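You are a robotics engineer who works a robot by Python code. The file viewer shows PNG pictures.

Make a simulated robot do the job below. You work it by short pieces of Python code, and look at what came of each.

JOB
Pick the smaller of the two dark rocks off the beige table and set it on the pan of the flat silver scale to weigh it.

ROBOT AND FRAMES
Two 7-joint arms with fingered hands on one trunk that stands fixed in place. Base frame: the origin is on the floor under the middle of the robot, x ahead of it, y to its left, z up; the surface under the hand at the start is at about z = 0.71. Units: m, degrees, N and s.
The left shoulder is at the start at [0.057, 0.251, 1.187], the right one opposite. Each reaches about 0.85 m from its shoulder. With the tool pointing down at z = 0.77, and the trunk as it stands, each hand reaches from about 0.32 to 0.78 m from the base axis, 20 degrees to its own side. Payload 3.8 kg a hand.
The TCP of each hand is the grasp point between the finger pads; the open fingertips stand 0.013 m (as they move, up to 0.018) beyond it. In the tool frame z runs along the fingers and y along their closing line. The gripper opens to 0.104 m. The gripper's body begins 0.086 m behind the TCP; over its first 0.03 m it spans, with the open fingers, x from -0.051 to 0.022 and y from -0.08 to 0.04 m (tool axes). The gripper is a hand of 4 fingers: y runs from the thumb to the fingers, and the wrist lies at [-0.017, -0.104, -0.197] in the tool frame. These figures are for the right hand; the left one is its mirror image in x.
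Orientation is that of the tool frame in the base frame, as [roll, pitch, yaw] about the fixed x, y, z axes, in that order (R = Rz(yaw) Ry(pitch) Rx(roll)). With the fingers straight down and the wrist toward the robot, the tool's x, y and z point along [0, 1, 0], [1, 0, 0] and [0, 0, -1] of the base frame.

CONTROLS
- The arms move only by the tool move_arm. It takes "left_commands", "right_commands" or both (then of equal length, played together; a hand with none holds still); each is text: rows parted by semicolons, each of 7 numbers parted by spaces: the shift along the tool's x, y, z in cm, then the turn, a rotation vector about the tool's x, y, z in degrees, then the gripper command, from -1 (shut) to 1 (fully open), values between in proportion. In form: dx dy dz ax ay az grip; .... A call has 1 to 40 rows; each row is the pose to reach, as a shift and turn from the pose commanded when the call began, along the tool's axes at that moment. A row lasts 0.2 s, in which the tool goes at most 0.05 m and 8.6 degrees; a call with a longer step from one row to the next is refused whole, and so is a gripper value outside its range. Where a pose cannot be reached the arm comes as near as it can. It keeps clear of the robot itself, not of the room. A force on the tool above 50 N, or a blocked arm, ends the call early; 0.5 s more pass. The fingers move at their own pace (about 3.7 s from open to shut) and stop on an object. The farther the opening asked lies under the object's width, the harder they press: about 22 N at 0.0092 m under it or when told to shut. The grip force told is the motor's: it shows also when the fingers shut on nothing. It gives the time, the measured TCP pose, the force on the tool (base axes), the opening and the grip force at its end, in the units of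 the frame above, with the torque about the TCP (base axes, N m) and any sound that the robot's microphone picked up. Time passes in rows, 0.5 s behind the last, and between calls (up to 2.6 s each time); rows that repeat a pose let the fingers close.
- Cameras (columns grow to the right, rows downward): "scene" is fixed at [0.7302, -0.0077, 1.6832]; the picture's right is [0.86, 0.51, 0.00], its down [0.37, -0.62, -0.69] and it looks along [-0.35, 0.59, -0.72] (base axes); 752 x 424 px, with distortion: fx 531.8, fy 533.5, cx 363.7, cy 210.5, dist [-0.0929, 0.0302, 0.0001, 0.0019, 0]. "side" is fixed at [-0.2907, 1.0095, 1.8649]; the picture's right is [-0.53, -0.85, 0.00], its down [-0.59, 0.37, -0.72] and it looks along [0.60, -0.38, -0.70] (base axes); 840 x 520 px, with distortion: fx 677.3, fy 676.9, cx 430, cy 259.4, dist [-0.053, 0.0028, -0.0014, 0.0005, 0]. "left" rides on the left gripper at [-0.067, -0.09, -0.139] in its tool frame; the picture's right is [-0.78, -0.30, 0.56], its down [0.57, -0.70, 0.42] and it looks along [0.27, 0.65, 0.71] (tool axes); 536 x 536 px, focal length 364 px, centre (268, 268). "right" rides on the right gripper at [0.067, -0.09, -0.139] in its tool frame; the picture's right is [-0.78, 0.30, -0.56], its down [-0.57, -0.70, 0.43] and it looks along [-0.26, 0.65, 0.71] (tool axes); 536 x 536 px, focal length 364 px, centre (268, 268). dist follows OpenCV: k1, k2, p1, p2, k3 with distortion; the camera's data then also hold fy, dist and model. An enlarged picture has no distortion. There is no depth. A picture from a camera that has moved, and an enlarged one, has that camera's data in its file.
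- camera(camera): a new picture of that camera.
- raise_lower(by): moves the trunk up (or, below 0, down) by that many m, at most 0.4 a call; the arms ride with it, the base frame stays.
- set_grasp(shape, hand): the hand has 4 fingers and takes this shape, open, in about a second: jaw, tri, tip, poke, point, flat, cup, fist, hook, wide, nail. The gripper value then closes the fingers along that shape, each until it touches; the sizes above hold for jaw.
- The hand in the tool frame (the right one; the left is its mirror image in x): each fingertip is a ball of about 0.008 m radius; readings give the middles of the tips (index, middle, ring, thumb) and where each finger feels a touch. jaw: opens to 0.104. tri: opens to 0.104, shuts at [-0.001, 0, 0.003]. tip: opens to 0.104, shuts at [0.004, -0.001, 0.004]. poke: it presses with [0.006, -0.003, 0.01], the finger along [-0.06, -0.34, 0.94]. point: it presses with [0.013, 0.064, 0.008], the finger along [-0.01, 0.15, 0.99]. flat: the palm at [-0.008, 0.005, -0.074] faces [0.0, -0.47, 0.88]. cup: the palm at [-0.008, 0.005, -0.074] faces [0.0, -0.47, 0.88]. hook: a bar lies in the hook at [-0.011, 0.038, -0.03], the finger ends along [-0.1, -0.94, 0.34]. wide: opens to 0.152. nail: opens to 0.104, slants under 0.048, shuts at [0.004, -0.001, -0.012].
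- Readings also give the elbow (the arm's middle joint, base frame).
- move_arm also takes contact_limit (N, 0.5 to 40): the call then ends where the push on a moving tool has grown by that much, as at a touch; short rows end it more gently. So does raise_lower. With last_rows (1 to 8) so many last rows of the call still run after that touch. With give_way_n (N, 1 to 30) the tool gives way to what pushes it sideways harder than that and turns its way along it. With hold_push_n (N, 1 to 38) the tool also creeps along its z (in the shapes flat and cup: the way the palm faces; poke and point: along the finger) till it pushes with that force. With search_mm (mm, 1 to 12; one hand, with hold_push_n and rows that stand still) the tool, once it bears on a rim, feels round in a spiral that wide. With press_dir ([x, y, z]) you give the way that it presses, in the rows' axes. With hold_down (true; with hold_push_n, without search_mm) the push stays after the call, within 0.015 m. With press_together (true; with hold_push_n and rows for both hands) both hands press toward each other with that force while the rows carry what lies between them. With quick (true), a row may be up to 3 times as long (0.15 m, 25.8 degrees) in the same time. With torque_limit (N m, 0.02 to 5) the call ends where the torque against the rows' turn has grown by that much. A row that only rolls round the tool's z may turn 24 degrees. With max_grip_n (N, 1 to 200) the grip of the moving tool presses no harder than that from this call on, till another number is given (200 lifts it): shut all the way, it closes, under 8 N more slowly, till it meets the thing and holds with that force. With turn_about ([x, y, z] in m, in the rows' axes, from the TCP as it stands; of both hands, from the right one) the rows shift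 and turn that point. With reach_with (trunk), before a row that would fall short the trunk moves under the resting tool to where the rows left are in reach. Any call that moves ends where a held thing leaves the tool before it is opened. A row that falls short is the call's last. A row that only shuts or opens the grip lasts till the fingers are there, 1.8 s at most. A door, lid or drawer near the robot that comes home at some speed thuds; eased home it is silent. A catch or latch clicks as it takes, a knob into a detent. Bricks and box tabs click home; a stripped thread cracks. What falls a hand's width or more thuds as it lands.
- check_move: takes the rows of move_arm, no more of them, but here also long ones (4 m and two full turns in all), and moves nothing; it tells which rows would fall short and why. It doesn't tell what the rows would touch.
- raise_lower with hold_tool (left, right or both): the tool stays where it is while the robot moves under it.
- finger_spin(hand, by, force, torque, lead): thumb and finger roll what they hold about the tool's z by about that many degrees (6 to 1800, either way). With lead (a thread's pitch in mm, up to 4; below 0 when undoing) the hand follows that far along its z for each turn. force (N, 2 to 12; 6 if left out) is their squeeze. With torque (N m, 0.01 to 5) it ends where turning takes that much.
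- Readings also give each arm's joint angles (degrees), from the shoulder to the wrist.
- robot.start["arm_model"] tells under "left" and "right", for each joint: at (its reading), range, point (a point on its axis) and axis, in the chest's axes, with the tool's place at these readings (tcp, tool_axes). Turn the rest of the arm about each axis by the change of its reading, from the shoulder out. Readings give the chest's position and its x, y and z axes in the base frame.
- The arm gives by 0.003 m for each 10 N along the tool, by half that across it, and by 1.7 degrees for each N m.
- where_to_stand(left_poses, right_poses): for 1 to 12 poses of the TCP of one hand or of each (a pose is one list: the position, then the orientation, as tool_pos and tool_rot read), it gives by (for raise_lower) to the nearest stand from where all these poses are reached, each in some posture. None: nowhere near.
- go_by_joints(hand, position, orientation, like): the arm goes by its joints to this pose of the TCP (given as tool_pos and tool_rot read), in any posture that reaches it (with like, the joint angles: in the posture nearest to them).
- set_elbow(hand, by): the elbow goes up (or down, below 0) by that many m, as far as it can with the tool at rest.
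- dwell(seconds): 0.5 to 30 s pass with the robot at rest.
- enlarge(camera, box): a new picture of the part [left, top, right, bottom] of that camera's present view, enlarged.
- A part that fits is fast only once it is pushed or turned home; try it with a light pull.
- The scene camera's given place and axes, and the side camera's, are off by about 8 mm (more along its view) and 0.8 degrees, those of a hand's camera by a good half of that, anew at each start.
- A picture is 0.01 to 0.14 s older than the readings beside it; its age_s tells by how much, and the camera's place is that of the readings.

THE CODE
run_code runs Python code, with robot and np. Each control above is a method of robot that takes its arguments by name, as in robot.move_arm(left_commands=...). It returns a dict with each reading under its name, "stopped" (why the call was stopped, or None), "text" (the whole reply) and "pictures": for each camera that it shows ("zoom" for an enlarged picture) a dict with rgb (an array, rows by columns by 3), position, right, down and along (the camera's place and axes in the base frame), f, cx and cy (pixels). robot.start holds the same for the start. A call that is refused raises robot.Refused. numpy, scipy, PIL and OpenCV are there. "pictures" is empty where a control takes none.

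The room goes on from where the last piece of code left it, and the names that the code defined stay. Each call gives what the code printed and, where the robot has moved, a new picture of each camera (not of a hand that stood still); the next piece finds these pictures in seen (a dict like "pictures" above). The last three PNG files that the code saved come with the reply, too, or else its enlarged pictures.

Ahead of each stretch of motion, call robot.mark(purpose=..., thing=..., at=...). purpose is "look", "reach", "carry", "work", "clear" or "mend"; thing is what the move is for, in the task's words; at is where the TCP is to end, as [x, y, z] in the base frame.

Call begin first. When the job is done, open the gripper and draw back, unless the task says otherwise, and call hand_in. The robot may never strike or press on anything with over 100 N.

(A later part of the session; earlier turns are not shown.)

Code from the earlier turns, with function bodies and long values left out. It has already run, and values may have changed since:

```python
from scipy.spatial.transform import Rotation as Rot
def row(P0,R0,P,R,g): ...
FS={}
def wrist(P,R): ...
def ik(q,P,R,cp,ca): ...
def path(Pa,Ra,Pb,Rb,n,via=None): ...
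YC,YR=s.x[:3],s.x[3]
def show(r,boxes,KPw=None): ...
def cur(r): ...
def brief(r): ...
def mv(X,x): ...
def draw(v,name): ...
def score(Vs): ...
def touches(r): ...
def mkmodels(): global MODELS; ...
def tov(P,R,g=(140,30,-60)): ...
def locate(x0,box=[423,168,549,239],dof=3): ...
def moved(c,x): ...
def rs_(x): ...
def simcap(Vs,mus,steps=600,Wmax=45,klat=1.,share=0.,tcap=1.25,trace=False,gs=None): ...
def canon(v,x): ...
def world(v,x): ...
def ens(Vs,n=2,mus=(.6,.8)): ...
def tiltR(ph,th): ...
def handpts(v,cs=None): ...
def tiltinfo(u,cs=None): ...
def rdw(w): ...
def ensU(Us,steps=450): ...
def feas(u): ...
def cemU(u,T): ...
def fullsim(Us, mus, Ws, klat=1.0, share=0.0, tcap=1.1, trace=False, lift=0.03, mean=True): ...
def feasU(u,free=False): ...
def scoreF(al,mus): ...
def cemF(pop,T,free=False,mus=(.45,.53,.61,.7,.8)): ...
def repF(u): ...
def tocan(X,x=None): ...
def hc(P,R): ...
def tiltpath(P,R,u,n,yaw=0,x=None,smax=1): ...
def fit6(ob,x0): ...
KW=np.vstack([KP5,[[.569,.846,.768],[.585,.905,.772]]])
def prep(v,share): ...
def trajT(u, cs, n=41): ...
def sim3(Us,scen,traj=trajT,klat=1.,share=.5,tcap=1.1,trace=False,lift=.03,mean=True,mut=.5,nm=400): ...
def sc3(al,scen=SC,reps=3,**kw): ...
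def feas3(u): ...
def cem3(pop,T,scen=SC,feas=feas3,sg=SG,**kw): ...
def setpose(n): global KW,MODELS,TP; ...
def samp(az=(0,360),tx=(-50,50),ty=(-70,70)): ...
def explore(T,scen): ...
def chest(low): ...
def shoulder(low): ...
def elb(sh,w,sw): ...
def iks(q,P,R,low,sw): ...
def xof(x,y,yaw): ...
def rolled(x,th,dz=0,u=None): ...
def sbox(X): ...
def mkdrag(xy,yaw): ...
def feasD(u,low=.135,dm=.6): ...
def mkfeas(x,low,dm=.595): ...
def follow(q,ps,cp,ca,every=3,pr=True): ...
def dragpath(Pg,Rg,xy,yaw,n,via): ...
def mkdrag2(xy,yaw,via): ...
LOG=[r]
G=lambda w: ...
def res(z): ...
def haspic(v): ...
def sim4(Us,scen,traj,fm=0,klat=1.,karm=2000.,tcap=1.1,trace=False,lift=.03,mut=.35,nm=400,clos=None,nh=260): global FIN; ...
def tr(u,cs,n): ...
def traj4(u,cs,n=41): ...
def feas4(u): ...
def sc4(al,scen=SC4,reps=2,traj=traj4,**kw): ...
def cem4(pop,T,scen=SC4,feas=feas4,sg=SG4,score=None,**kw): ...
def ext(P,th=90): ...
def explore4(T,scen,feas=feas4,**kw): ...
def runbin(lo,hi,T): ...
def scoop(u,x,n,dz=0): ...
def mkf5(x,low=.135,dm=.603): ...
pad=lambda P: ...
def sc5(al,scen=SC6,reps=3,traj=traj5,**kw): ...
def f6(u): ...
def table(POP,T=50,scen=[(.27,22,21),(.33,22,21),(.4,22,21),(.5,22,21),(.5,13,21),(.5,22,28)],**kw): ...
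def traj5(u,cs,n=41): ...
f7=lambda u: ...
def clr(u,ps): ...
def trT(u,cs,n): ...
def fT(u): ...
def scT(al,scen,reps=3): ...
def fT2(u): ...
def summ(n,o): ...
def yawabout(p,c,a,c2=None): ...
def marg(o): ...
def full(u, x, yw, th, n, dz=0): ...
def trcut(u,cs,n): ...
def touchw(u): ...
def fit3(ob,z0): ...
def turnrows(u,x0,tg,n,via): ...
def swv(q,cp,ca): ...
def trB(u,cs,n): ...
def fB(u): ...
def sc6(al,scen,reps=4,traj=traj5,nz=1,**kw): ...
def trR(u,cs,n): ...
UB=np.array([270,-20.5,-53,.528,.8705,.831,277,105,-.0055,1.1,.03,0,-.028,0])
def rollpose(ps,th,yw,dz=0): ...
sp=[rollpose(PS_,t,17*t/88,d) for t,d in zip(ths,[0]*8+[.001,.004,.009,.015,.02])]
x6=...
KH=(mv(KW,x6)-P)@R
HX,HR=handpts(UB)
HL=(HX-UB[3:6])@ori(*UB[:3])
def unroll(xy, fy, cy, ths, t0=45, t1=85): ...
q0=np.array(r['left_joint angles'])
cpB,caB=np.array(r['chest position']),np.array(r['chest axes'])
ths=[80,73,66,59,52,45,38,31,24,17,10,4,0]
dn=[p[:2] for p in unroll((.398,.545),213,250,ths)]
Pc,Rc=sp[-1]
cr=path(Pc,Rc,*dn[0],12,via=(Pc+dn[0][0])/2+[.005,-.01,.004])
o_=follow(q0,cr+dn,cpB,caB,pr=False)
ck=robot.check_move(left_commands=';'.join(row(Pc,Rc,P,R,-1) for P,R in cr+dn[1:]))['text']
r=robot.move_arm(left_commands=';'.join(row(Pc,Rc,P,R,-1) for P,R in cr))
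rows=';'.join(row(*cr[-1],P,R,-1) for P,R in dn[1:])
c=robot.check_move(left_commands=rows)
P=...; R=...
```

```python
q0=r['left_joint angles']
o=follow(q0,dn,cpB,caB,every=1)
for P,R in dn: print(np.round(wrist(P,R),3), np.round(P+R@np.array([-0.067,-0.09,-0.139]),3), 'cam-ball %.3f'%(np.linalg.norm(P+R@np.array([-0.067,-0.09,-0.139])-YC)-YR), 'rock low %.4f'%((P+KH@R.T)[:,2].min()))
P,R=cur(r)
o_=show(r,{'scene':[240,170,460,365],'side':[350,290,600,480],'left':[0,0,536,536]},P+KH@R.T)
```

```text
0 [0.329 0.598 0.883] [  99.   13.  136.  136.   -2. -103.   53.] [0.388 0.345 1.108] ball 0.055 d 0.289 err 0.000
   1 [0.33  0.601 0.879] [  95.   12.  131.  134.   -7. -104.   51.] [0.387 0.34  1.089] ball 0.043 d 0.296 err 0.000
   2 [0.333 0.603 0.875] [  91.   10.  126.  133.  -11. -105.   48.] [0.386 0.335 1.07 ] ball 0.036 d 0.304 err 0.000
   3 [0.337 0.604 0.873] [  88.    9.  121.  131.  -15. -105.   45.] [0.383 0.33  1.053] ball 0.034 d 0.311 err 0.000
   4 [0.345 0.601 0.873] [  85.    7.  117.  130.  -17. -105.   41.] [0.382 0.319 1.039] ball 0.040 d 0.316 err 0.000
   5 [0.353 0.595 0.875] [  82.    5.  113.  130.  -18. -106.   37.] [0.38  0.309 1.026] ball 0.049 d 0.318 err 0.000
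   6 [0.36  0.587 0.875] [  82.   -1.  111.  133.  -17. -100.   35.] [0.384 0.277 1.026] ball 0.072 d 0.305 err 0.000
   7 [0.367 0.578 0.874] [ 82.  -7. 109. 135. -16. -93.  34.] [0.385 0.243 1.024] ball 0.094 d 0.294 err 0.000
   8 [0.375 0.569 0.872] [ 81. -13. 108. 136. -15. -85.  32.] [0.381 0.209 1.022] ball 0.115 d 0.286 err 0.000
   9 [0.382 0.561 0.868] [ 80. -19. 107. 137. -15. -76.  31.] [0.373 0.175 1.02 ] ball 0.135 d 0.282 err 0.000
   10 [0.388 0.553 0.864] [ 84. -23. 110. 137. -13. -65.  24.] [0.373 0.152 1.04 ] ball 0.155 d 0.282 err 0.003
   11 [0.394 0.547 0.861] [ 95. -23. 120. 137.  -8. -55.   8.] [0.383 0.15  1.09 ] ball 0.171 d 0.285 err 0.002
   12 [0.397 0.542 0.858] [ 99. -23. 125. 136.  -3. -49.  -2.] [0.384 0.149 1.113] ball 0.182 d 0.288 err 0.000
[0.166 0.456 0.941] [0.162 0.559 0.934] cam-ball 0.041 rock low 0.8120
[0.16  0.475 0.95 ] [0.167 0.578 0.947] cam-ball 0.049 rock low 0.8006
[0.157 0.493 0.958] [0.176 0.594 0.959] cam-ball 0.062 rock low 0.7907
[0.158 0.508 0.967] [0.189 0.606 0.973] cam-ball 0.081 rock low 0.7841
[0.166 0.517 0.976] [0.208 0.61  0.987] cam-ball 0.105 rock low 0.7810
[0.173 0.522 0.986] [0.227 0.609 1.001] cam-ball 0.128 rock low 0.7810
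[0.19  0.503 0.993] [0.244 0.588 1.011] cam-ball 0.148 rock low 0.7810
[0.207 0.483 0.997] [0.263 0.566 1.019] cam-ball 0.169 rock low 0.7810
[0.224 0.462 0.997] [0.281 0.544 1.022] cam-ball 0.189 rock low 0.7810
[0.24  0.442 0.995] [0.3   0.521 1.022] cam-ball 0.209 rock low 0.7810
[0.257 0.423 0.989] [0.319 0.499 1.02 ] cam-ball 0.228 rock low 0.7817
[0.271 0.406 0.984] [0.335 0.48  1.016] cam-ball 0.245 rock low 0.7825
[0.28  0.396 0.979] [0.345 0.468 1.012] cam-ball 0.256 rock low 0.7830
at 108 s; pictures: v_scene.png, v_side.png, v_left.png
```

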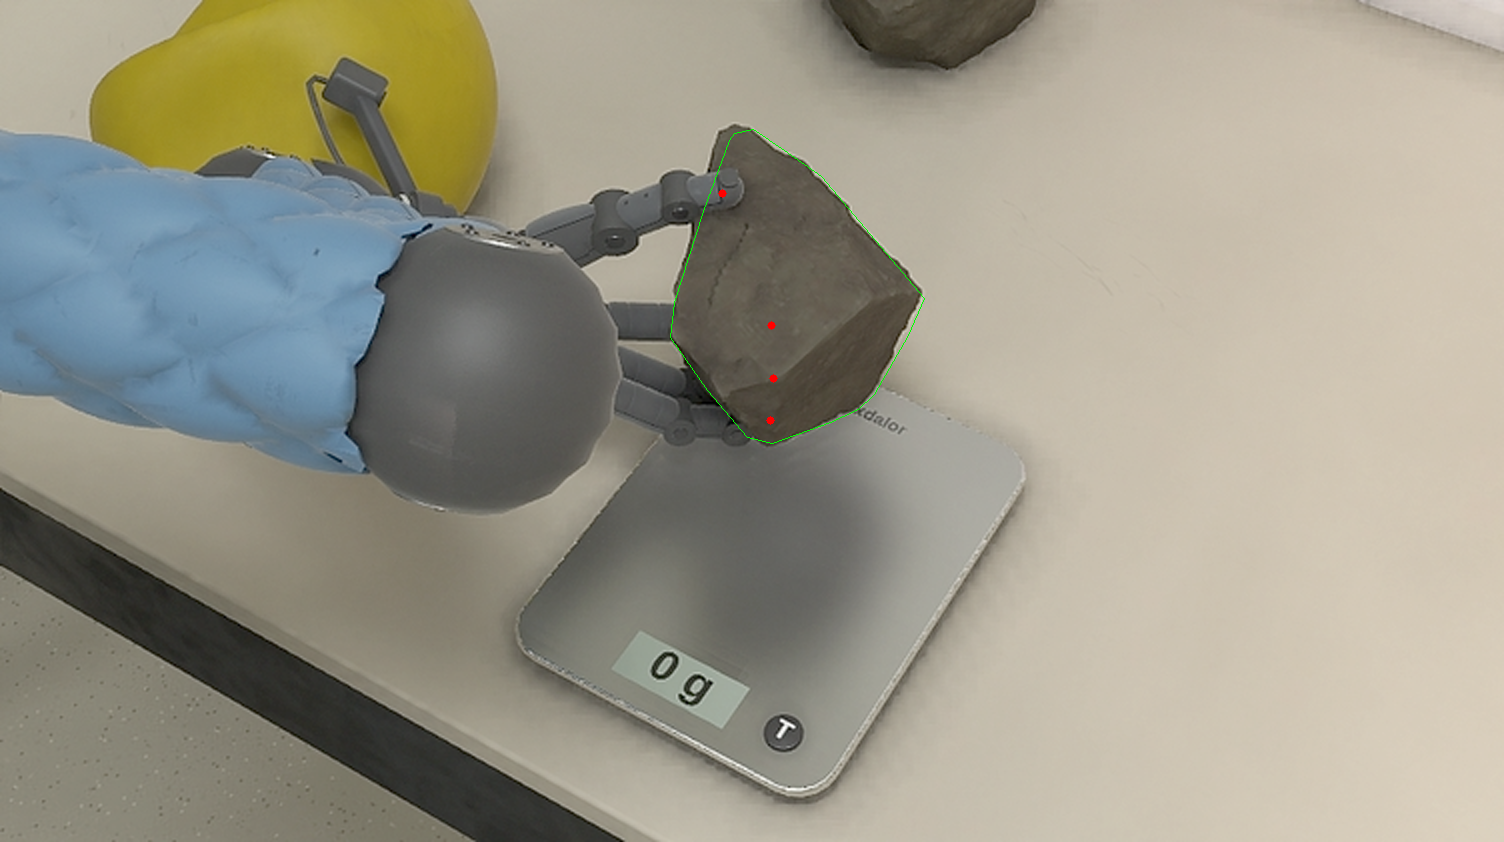

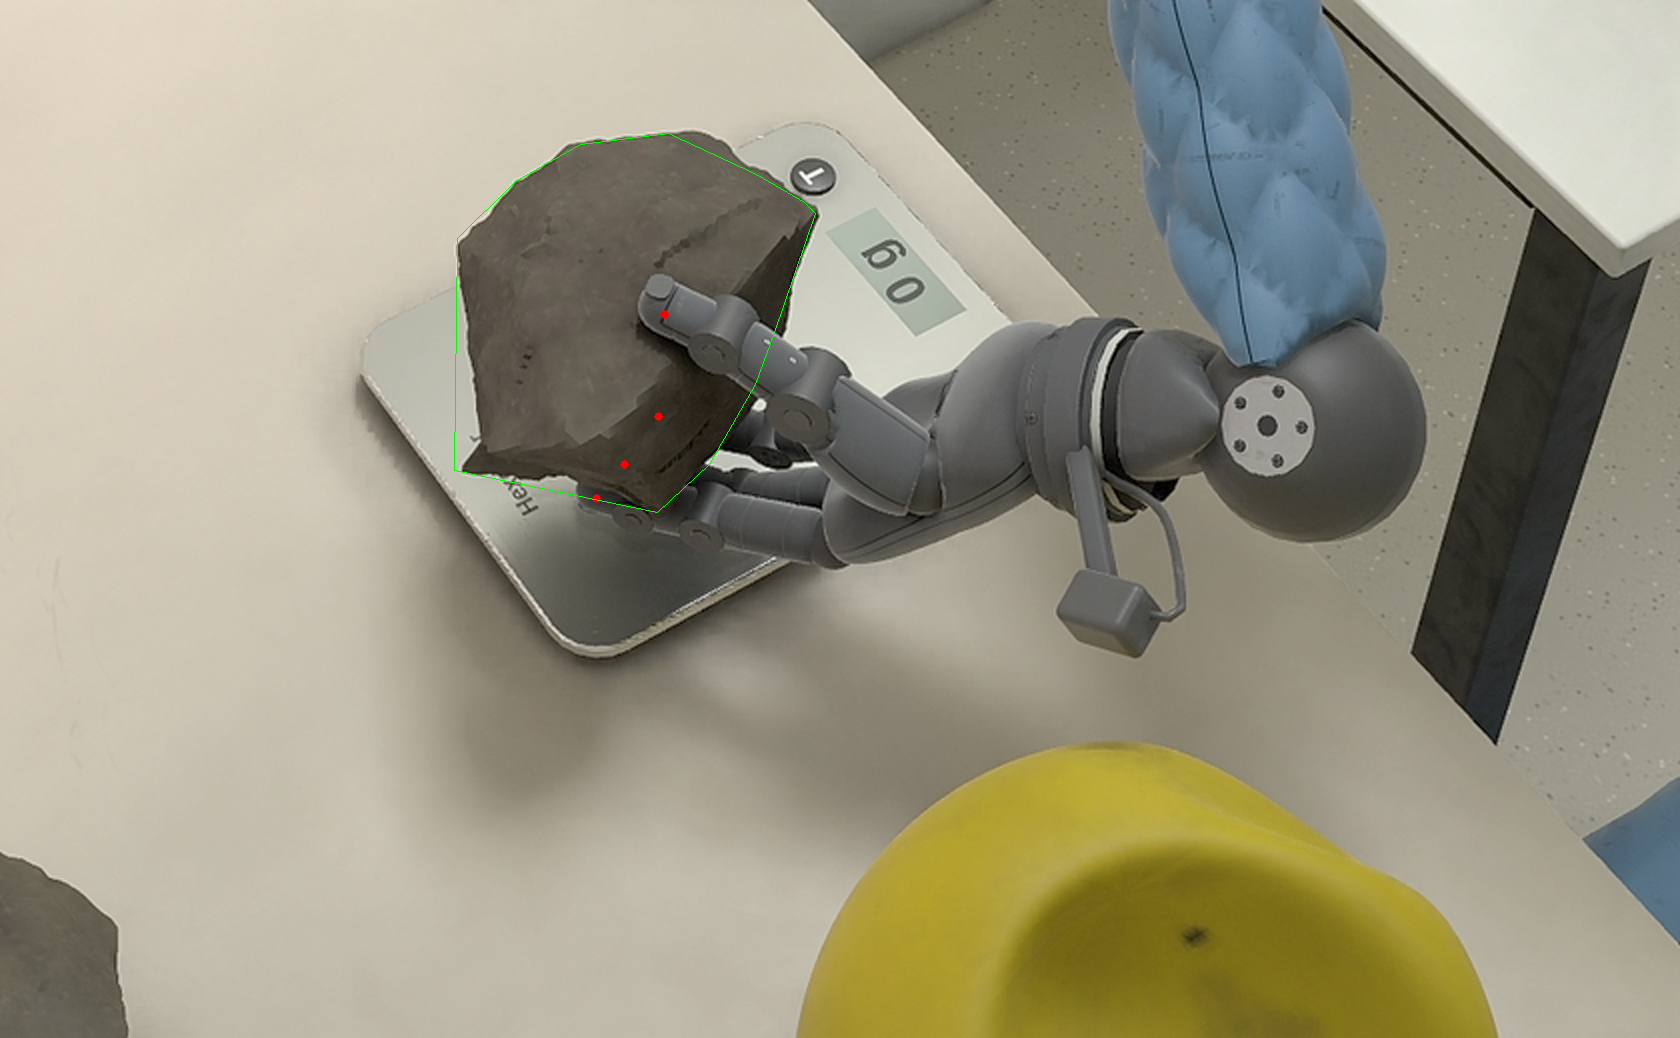

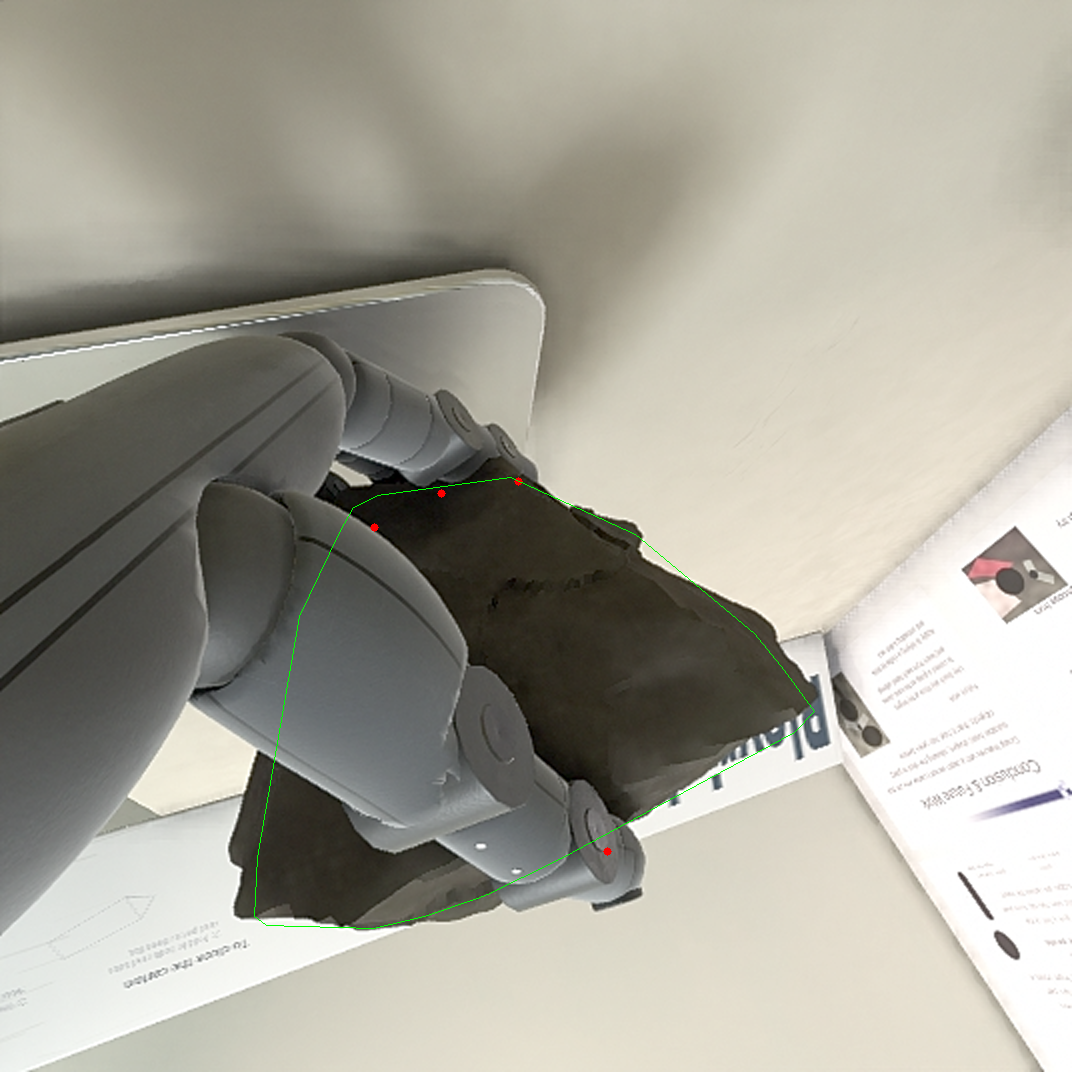

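```python
Pr=np.array(r['right_tool_pos']);Rr=Rot.from_euler('xyz',r['right_tool_rot'],degrees=True).as_matrix()
rc=Pr+Rr@np.array([.067,-.09,-.139]);rw=Pr+Rr@np.array([-.017,-.104,-.197]);print(rc,rw)
print(ths)
for fy,t0 in ((213,45),(203,38),(195,30),(190,25),(185,20),(180,10)):
    # keep the first pose the same: yaw at 80 deg is 245.4
    y80=213+37*35/40
    U_=unroll((.398,.545),fy,y80,ths,t0=t0,t1=80);ps=[p[:2] for p in U_]
    o=follow(q0,ps,cpB,caB,pr=False);summ('%d/%d'%(fy,t0),o)
    print('     first off',np.round(ps[0][0]-cr[-1][0],4),'elbow-rcam %.3f'%np.linalg.norm(o[:,7:10]-rc,axis=1).min(),'maxrot %.1f'%max(np.degrees(Rot.from_matrix(a[1].T@b[1]).magnitude()) for a,b in zip(ps,ps[1:])),'contacts',np.round(U_[3][4],3),np.round(U_[4][4],3),np.round(U_[8][4],3))
    K_=ps[-1][0]+KH@ps[-1][1].T;print('     rock span',K_.min(0).round(3),K_.max(0).round(3),'base',K_[K_[:,2]<.79][:,:2].min(0).round(3),K_[K_[:,2]<.79][:,:2].max(0).round(3))
```

```text
[0.4087 0.0882 1.1684] [0.3946 0.0045 1.2267]
[80, 73, 66, 59, 52, 45, 38, 31, 24, 17, 10, 4, 0]
  213/45 min [  80.  -23.  107.  130.  -18. -106.   -2.] max [ 99.  13. 136. 137.  -2. -49.  53.] elbow z 1.020 ball 0.034 err 0.003 [0.38 0.15 1.11]
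     first off [0. 0. 0.] elbow-rcam 0.086 maxrot 9.5 contacts [0.376 0.602] [0.376 0.602] [0.376 0.602]
     rock span [0.338 0.47  0.783] [0.449 0.614 0.901] base [0.348 0.485] [0.445 0.605]
  203/38 min [  75.  -23.  104.  126.  -19. -108.    7.] max [100.  12. 136. 137.  -2. -65.  53.] elbow z 0.996 ball 0.034 err 0.005 [0.37 0.15 1.04]
     first off [0.0099 0.0036 0.    ] elbow-rcam 0.147 maxrot 9.9 contacts [0.386 0.605] [0.386 0.605] [0.386 0.605]
     rock span [0.342 0.476 0.783] [0.453 0.609 0.901] base [0.349 0.485] [0.446 0.606]
  195/30 min [  71.  -21.  103.  125.  -20. -107.   13.] max [101.  11. 136. 136.  -2. -78.  53.] elbow z 0.980 ball 0.038 err 0.000 [0.35 0.16 0.98]
     first off [0.0184 0.0046 0.    ] elbow-rcam 0.210 maxrot 9.9 contacts [0.394 0.606] [0.394 0.606] [0.394 0.606]
     rock span [0.344 0.482 0.783] [0.455 0.608 0.901] base [0.35  0.486] [0.446 0.606]
  190/25 min [  71.  -18.  103.  125.  -21. -106.    9.] max [101.  11. 136. 135.  -1. -84.  53.] elbow z 0.975 ball 0.042 err 0.000 [0.35 0.18 0.97]
     first off [0.0238 0.0047 0.    ] elbow-rcam 0.222 maxrot 9.9 contacts [0.4   0.606] [0.4   0.606] [0.4   0.606]
     rock span [0.34  0.486 0.783] [0.456 0.607 0.901] base [0.346 0.487] [0.446 0.606]
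  185/20 min [  70.  -14.  103.  124.  -21. -106.    5.] max [102.  10. 136. 134.  -1. -90.  53.] elbow z 0.970 ball 0.046 err 0.000 [0.36 0.2  0.97]
     first off [0.0291 0.0043 0.    ] elbow-rcam 0.233 maxrot 9.9 contacts [0.405 0.606] [0.405 0.606] [0.405 0.606]
     rock span [0.336 0.489 0.783] [0.457 0.606 0.901] base [0.342 0.489] [0.445 0.606]
  180/10 min [  70.  -11.  102.  126.  -21. -104.    1.] max [102.   9. 136. 133.  -1. -95.  53.] elbow z 0.968 ball 0.054 err 0.000 [0.36 0.22 0.97]
     first off [0.0346 0.003  0.    ] elbow-rcam 0.240 maxrot 9.6 contacts [0.41  0.605] [0.41  0.605] [0.41  0.605]
     rock span [0.331 0.491 0.783] [0.457 0.605 0.901] base [0.339 0.491] [0.444 0.605]
at 108 s; pictures: none, as the robot has not moved
```

```python
ths2=[80,74,69,64,59,54,49,44,38,32,26,19,12,6,2,0]
FY=191
U_=unroll((.394,.545),FY,y80,ths2,t0=28,t1=80);ps=[p[:2] for p in U_]
off=cr[-1][0]-ps[0][0]
dn2=[]
for t,(P,R) in zip(ths2,ps):
    s=np.clip((t-62)/18,0,1);s=s*s*(3-2*s)*.5+.5*s
    dz=-.0015*np.clip((12-t)/12,0,1)
    dn2.append((P+off*s+np.array([0,0,dz]),R))
print('steps',[round(float(np.degrees(Rot.from_matrix(a[1].T@b[1]).magnitude())),1) for a,b in zip(dn2,dn2[1:])], np.degrees(Rot.from_matrix(cr[-1][1].T@dn2[0][1]).magnitude()))
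o=follow(q0,dn2,cpB,caB,every=1)
for t,(P,R) in zip(ths2,dn2): print(t,'cam-ball %.3f'%(np.linalg.norm(P+R@np.array([-0.067,-0.09,-0.139])-YC)-YR),'rock low %.4f hand low %.4f'%((P+KH@R.T)[:,2].min(),((P+HL@R.T)[:,2]-HR).min()))
rows2=';'.join(row(*cr[-1],P,R,-1) for P,R in dn2[1:])
print(robot.check_move(left_commands=rows2)['text'])
Pe,Re=dn2[-1];print(Re.round(2))
XR=xof(.394,.545,FY)
print('hc end',hc(Pe,Re), {k:(v[0].shape if hasattr(v[0],'shape') else len(v[0])) for k,v in FS.items()})
for name,d in (('up',np.array([0,0,1.])),('-z',-Re[:,2]),('mix',(-Re[:,2]+np.array([0,0,1.])))):
    d=d/np.linalg.norm(d);print(name,d.round(2))
    for s in (.01,.02,.04,.06,.08,.1,.14): print('   ',s,hc(Pe+d*s,Re))
    summ(name,follow(o[-1,:7],[(Pe+d*s,Re) for s in np.arange(.02,.141,.02)],cpB,caB,pr=False))
```

```text
steps [8.7, 7.2, 7.2, 7.2, 7.2, 7.2, 7.2, 8.7, 8.7, 7.3, 7.0, 7.0, 6.0, 4.0, 2.0] 1.846305546845903e-14
   0 [0.329 0.598 0.883] [  99.   13.  136.  136.   -2. -103.   53.] [0.388 0.345 1.108] ball 0.055 d 0.289 err 0.000
   1 [0.336 0.602 0.879] [  96.   12.  131.  134.   -7. -103.   51.] [0.388 0.339 1.093] ball 0.044 d 0.299 err 0.000
   2 [0.344 0.606 0.876] [  93.   10.  127.  132.  -11. -103.   49.] [0.388 0.335 1.081] ball 0.039 d 0.309 err 0.000
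   3 [0.351 0.609 0.874] [  91.   10.  123.  129.  -14. -103.   47.] [0.387 0.331 1.069] ball 0.037 d 0.319 err 0.000
   4 [0.356 0.61  0.873] [  88.    9.  119.  128.  -16. -104.   45.] [0.384 0.329 1.056] ball 0.037 d 0.327 err 0.000
   5 [0.362 0.608 0.872] [  86.    8.  116.  126.  -18. -104.   42.] [0.383 0.324 1.045] ball 0.041 d 0.333 err 0.000
   6 [0.367 0.605 0.874] [  84.    7.  113.  126.  -19. -105.   39.] [0.381 0.319 1.035] ball 0.047 d 0.337 err 0.000
   7 [0.372 0.601 0.875] [  82.    6.  110.  125.  -20. -106.   36.] [0.379 0.315 1.025] ball 0.053 d 0.340 err 0.000
   8 [0.376 0.594 0.875] [  79.    5.  107.  124.  -20. -107.   31.] [0.375 0.309 1.012] ball 0.059 d 0.342 err 0.000
   9 [0.379 0.587 0.875] [  76.    4.  105.  124.  -19. -109.   26.] [0.371 0.305 0.999] ball 0.063 d 0.343 err 0.000
   10 [0.38  0.579 0.873] [  74.    2.  103.  125.  -17. -108.   21.] [0.368 0.293 0.989] ball 0.068 d 0.338 err 0.000
   11 [0.384 0.569 0.87 ] [  73.   -3.  103.  129.  -14. -103.   19.] [0.368 0.263 0.984] ball 0.080 d 0.321 err 0.000
   12 [0.387 0.559 0.865] [ 72.  -9. 103. 132. -10. -96.  16.] [0.365 0.232 0.978] ball 0.092 d 0.307 err 0.000
   13 [0.39  0.551 0.861] [ 71. -14. 103. 134.  -7. -90.  13.] [0.359 0.204 0.974] ball 0.103 d 0.297 err 0.000
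   14 [0.391 0.545 0.858] [ 70. -17. 103. 135.  -5. -86.  11.] [0.353 0.186 0.971] ball 0.110 d 0.292 err 0.000
   15 [0.392 0.543 0.857] [ 70. -19. 103. 136.  -4. -84.  10.] [0.35  0.177 0.969] ball 0.114 d 0.290 err 0.000
80 cam-ball 0.041 rock low 0.8120 hand low 0.7995
74 cam-ball 0.051 rock low 0.8022 hand low 0.7946
69 cam-ball 0.064 rock low 0.7946 hand low 0.7911
64 cam-ball 0.081 rock low 0.7887 hand low 0.7881
59 cam-ball 0.096 rock low 0.7841 hand low 0.7859
54 cam-ball 0.114 rock low 0.7813 hand low 0.7850
49 cam-ball 0.131 rock low 0.7810 hand low 0.7861
44 cam-ball 0.147 rock low 0.7810 hand low 0.7874
38 cam-ball 0.163 rock low 0.7810 hand low 0.7889
32 cam-ball 0.176 rock low 0.7810 hand low 0.7902
26 cam-ball 0.184 rock low 0.7810 hand low 0.7912
19 cam-ball 0.194 rock low 0.7810 hand low 0.7922
12 cam-ball 0.204 rock low 0.7814 hand low 0.7933
6 cam-ball 0.214 rock low 0.7814 hand low 0.7943
2 cam-ball 0.220 rock low 0.7815 hand low 0.7954
0 cam-ball 0.223 rock low 0.7815 hand low 0.7959
every row is in reach
left fingertips at the last pose, as now bent (base frame): [[0.391, 0.602, 0.844], [0.375, 0.604, 0.823], [0.358, 0.598, 0.805], [0.402, 0.5, 0.869]]
[[-0.47 -0.15  0.87]
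 [-0.38  0.92 -0.05]
 [-0.79 -0.36 -0.49]]
hc end [0.017, 0.016, 0.007, 0.043, 0.039, 0.034] {'i': (60, 19, 3), 'm': (60, 19, 3), 'r': (60, 19, 3), 't': (60, 19, 3)}
up [0. 0. 1.]
    0.01 [0.02, 0.019, 0.008, 0.051, 0.045, 0.044]
    0.02 [0.024, 0.021, 0.011, 0.058, 0.051, 0.054]
    0.04 [0.037, 0.024, 0.016, 0.072, 0.064, 0.074]
    0.06 [0.05, 0.032, 0.024, 0.085, 0.079, 0.094]
    0.08 [0.065, 0.047, 0.039, 0.1, 0.095, 0.114]
    0.1 [0.079, 0.065, 0.055, 0.104, 0.111, 0.134]
    0.14 [0.111, 0.1, 0.089, 0.104, 0.123, 0.174]
  up     min [ 71. -18.  82. 138. -31. -98.  11.] max [ 83. -13. 100. 144.  -7. -86.  12.] elbow z 0.978 ball 0.124 err 0.000 [0.39 0.21 1.04]
-z [-0.87  0.05  0.49]
    0.01 [0.022, 0.019, 0.011, 0.049, 0.048, 0.039]
    0.02 [0.026, 0.022, 0.015, 0.054, 0.058, 0.044]
    0.04 [0.036, 0.027, 0.027, 0.067, 0.078, 0.053]
    0.06 [0.049, 0.042, 0.046, 0.083, 0.091, 0.063]
    0.08 [0.068, 0.061, 0.066, 0.1, 0.097, 0.073]
    0.1 [0.087, 0.081, 0.085, 0.117, 0.105, 0.083]
    0.14 [0.125, 0.114, 0.104, 0.144, 0.121, 0.103]
  -z     min [  65.  -17.  103.  138.   -9. -115.   -2.] max [ 72.   5. 106. 144.  -3. -88.  10.] elbow z 0.943 ball 0.096 err 0.032 [0.36 0.31 0.97]
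mix [-0.5   0.03  0.86]
    0.01 [0.021, 0.019, 0.01, 0.051, 0.048, 0.042]
    0.02 [0.026, 0.022, 0.013, 0.058, 0.057, 0.051]
    0.04 [0.037, 0.027, 0.022, 0.072, 0.076, 0.068]
    0.06 [0.051, 0.043, 0.039, 0.091, 0.095, 0.086]
    0.08 [0.071, 0.062, 0.058, 0.11, 0.114, 0.103]
    0.1 [0.091, 0.081, 0.077, 0.127, 0.128, 0.12]
    0.14 [0.13, 0.12, 0.116, 0.137, 0.155, 0.155]
  mix    min [  70.  -17.   88.  138.  -21. -115.    8.] max [ 74.  -2. 101. 144.  -6. -88.  10.] elbow z 0.972 ball 0.116 err 0.045 [0.37 0.27 0.99]
at 108 s; pictures: scene, side
```

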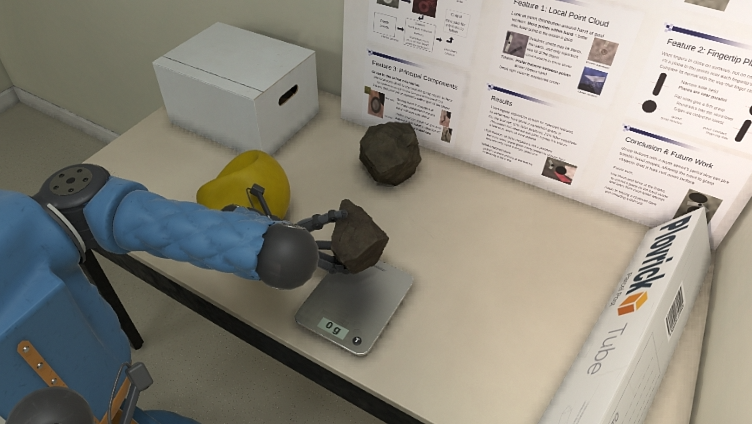

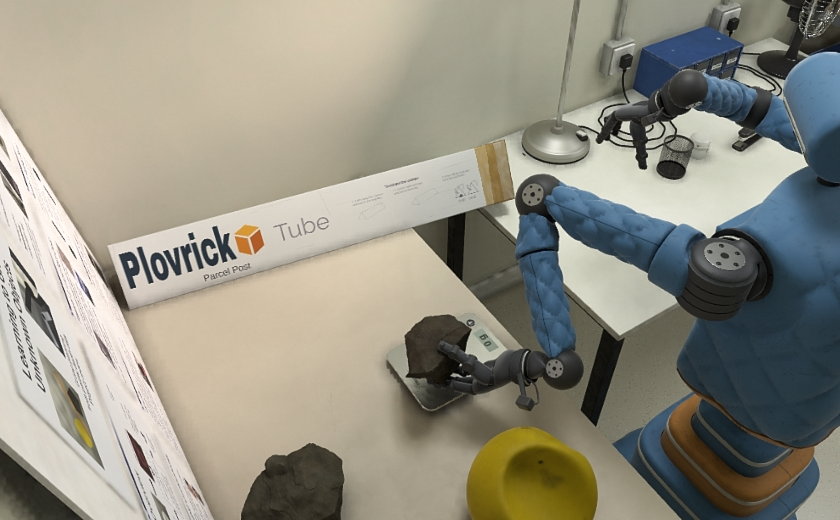

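```python
ths2=[80,75,70,65,60,55,50,45,40,35,30,25,19,12,6,2,0]
ps=[p[:2] for p in unroll((.394,.545),FY,y80,ths2,t0=28,t1=80)]
off=cr[-1][0]-ps[0][0];dn2=[]
for t,(P,R) in zip(ths2,ps):
    s=np.clip((t-62)/18,0,1);s=s*s*(3-2*s)*.5+.5*s
    dn2.append((P+off*s+np.array([0,0,-.0015*np.clip((12-t)/12,0,1)]),R))
st=[round(float(np.degrees(Rot.from_matrix(a[1].T@b[1]).magnitude())),1) for a,b in zip(dn2,dn2[1:])];print(st);assert max(st)<8.5
rows2=';'.join(row(*cr[-1],P,R,-1) for P,R in dn2[1:])
t_=robot.check_move(left_commands=rows2)['text'];assert t_.startswith('every row is in reach'),t_
robot.mark(purpose='carry',thing='the smaller dark rock',at=[float(x) for x in dn2[-1][0].round(4)])
r=robot.move_arm(left_commands=rows2)
print(r['stopped']);print(r['text'])
P,R=cur(r)
o_=show(r,{'scene':[240,170,460,365],'side':[350,290,600,480],'left':[0,0,536,536]},P+KH@R.T)
```

```text
[7.2, 7.2, 7.2, 7.2, 7.2, 7.2, 7.2, 7.2, 7.2, 7.2, 5.4, 6.0, 7.0, 6.0, 4.0, 2.0]
None
clock: 112.3
left_tool_pos: [0.3905, 0.5431, 0.8589]
left_tool_rot: [-143.5, 52.6, -140.8]
left_wrist_force: [-1.0, 0.2, -8.8]
left_moment: [0.16, -0.03, -0.09]
left_width: 0.0993
left_finger_force: 22.3
left_shape: wide
left_fingertips: [[-0.0121, 0.0538, 0.005], [0.0109, 0.0664, -0.0011], [0.0357, 0.0747, -0.0078], [0.006, -0.0489, 0.0035]]
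left_touch: [[-0.0092, 0.0442, -0.0148], [0.0144, 0.0623, 0.0009], [0.0338, 0.0702, -0.0055], [0.0054, -0.0412, -0.0045]]
left_joint angles: [101.0, -3.8, 126.2, 136.4, -10.9, -80.5, -25.8]
left_elbow: [0.3979, 0.2539, 1.126]
right_tool_pos: [0.4979, 0.0201, 1.0297]
right_tool_rot: [-179.9, 0.1, 89.9]
right_wrist_force: [-0.1, 0.5, 0.4]
right_moment: [-0.01, -0.06, 0.0]
right_width: 0.1037
right_finger_force: 0.0
right_shape: jaw
right_fingertips: [[0.0117, 0.0593, 0.0032], [-0.0117, 0.0603, 0.0037], [-0.0356, 0.0604, 0.0003], [0.0, -0.0598, 0.0015]]
right_joint angles: [90.5, 7.3, -63.6, 107.3, 48.3, -115.6, 79.2]
right_elbow: [0.3972, -0.2673, 1.0943]
left joints allow a turn about the tool's z of: [270.0, -230.0]
trunk travel left (down, up): [-0.279, 0.477]
chest position: [0.0599, 0.0013, 1.1299]
chest axes: [[0.9887, -0.0002, -0.15], [0.0, 1.0, -0.0017], [0.15, 0.0017, 0.9887]]
at 112 s; pictures: scene, left, side, v_scene.png, v_side.png, v_left.png
```

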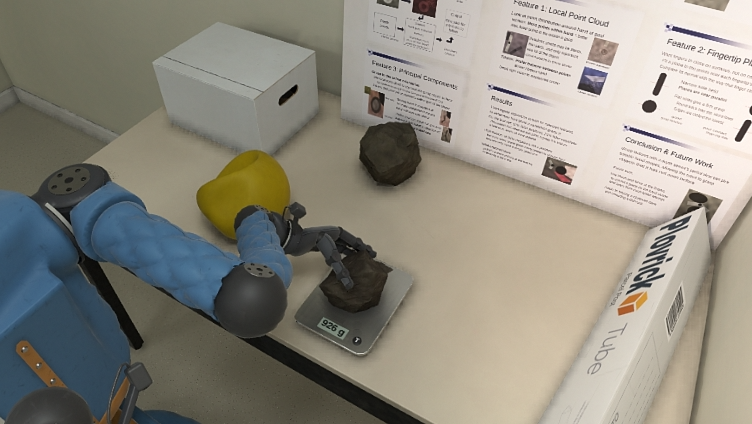

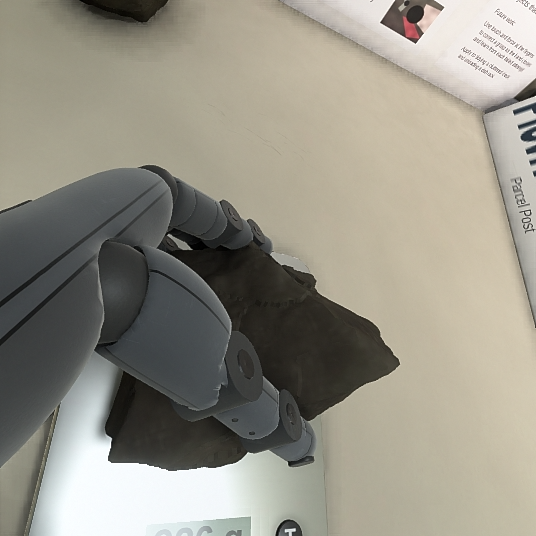

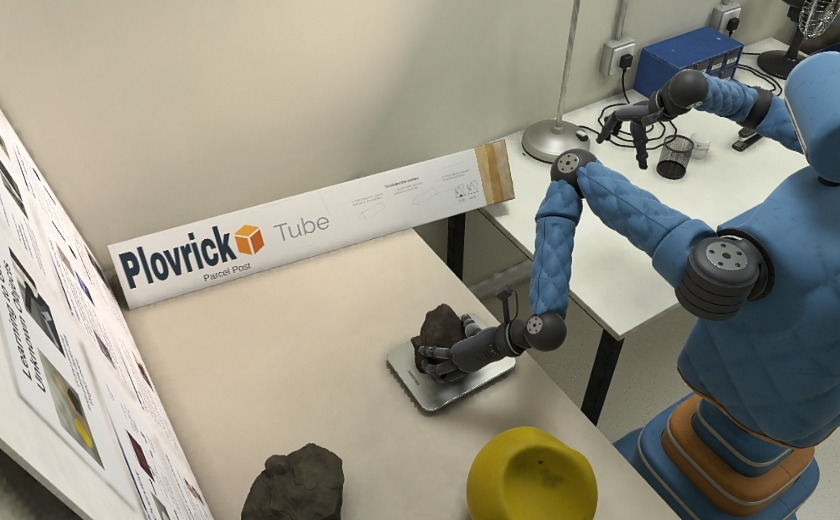

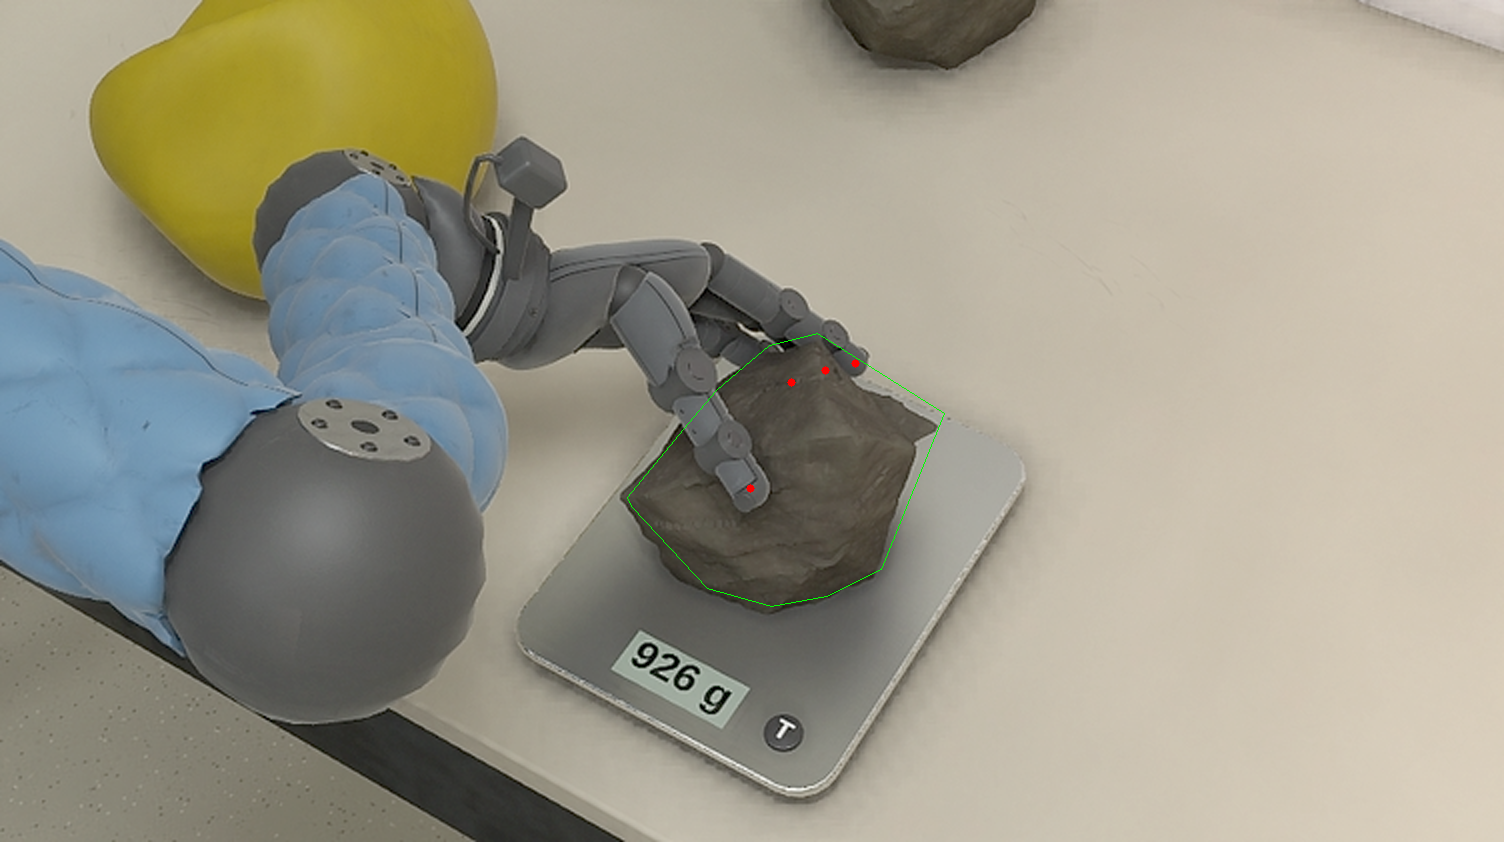

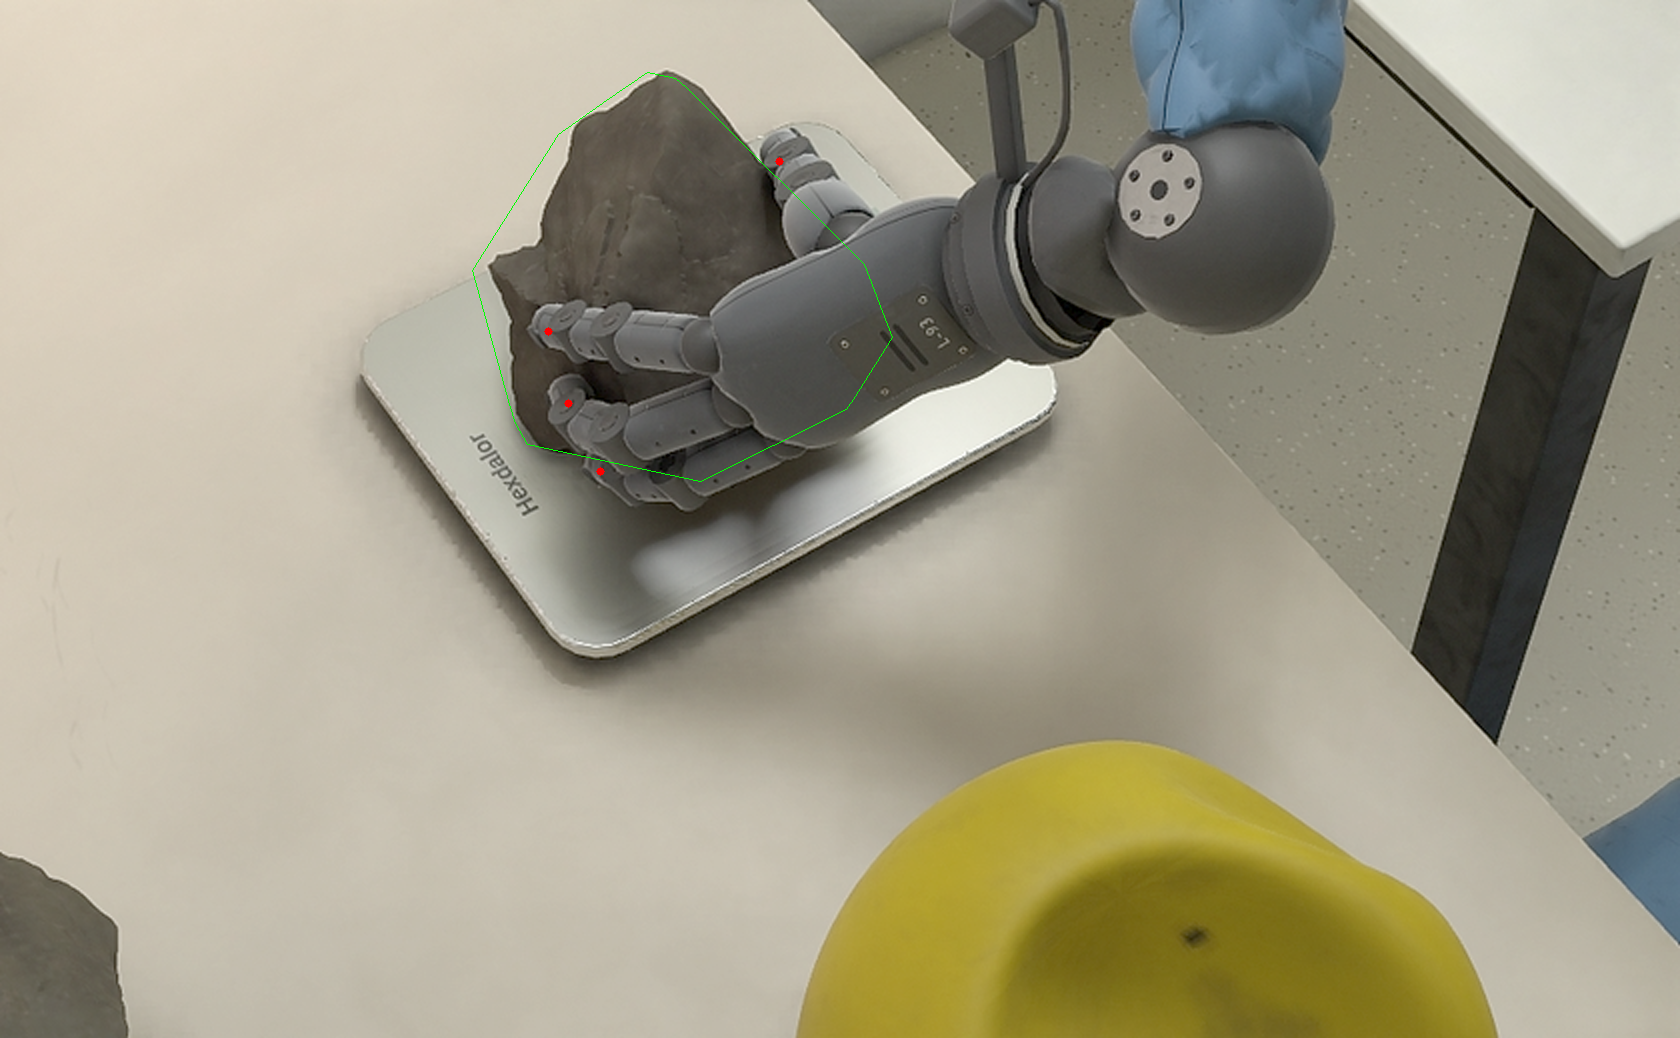

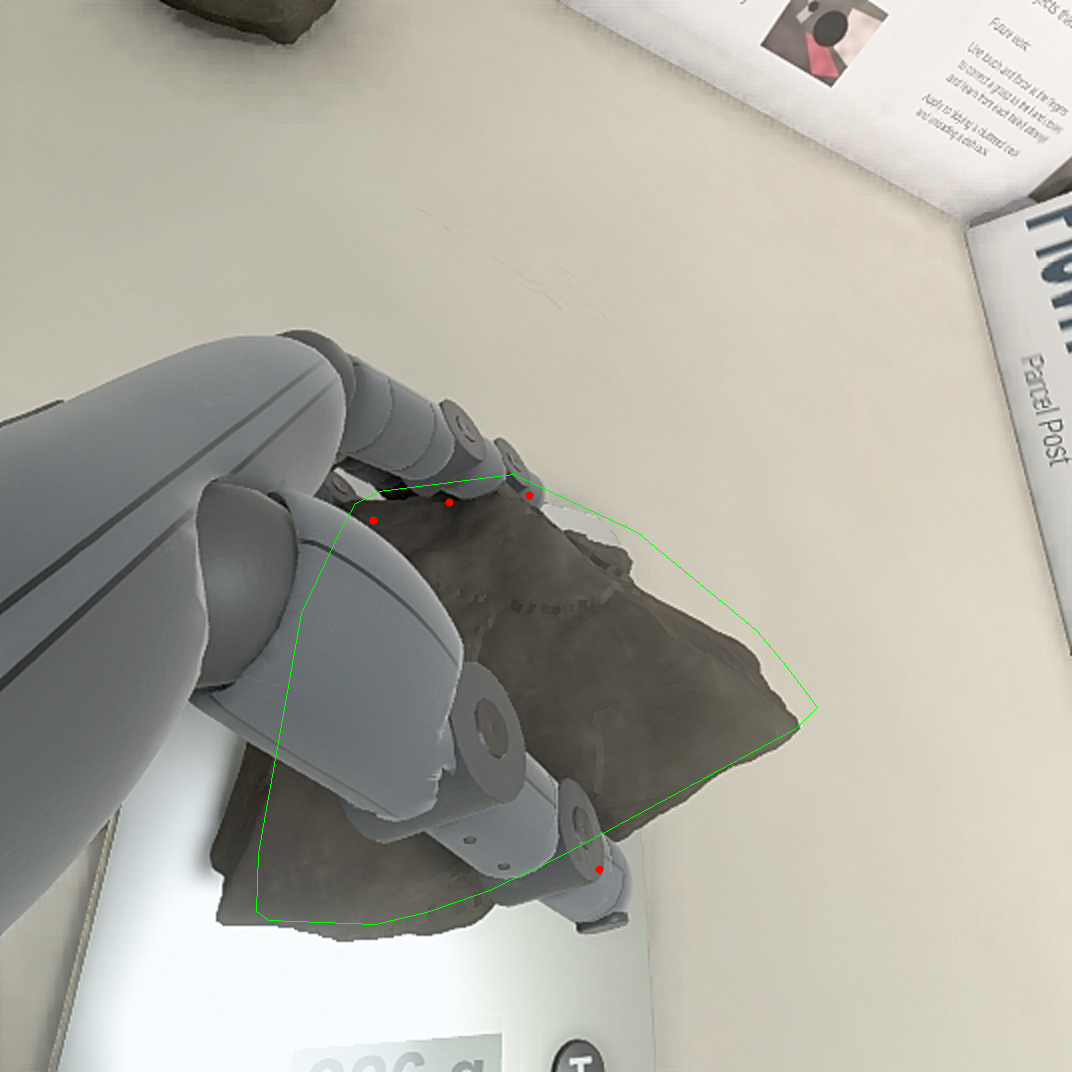

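```python
Pe,Re=dn2[-1];XR=xof(.393,.543,FY)
D=np.array([-.03,.06,.18])
ss=[0,0,.02,.08,.18,.32,.49,.66,.81,.93,1.]
up=[(Pe+D*s,Re) for s in ss]
for P,R in up: print(P.round(3),hc(P,R))
summ('up',follow(r['left_joint angles'],up,cpB,caB,pr=False))
rows3=';'.join(row(Pe,Re,P,R,1) for P,R in up[1:])
print(rows3)
print(robot.check_move(left_commands=rows3)['text'])
```

```text
[0.392 0.543 0.857] [0.018, 0.017, 0.008, 0.042, 0.038, 0.034]
[0.392 0.543 0.857] [0.018, 0.017, 0.008, 0.042, 0.038, 0.034]
[0.392 0.544 0.86 ] [0.02, 0.02, 0.01, 0.045, 0.04, 0.037]
[0.39  0.548 0.871] [0.027, 0.024, 0.016, 0.05, 0.049, 0.048]
[0.387 0.554 0.889] [0.04, 0.034, 0.024, 0.059, 0.064, 0.066]
[0.383 0.562 0.914] [0.061, 0.05, 0.04, 0.08, 0.086, 0.091]
[0.378 0.572 0.945] [0.088, 0.07, 0.06, 0.101, 0.113, 0.122]
[0.372 0.583 0.976] [0.116, 0.098, 0.089, 0.101, 0.14, 0.152]
[0.368 0.592 1.003] [0.132, 0.126, 0.115, 0.101, 0.144, 0.179]
[0.364 0.599 1.024] [0.132, 0.136, 0.136, 0.101, 0.147, 0.201]
[0.362 0.603 1.037] [0.132, 0.136, 0.142, 0.101, 0.149, 0.214]
  up     min [101.  -4.  93. 136. -50. -83. -26.] max [120.   1. 127. 139. -10. -79. -17.] elbow z 1.122 ball 0.114 err 0.000 [0.38 0.29 1.24]
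0.000 0.000 0.000 0.000 0.000 0.000 1.000;-0.303 -0.010 -0.235 0.000 0.000 0.000 1.000;-1.214 -0.038 -0.942 0.000 0.000 0.000 1.000;-2.731 -0.086 -2.118 0.000 0.000 0.000 1.000;-4.856 -0.152 -3.766 0.000 0.000 0.000 1.000;-7.436 -0.233 -5.767 0.000 0.000 0.000 1.000;-10.015 -0.314 -7.767 0.000 0.000 0.000 1.000;-12.291 -0.385 -9.533 0.000 0.000 0.000 1.000;-14.112 -0.442 -10.945 0.000 0.000 0.000 1.000;-15.175 -0.475 -11.769 0.000 0.000 0.000 1.000
every row is in reach
left fingertips at the last pose, as now bent (base frame): [[0.364, 0.657, 1.025], [0.347, 0.66, 1.004], [0.328, 0.658, 0.985], [0.37, 0.555, 1.047]]
at 112 s; pictures: scene, side
```

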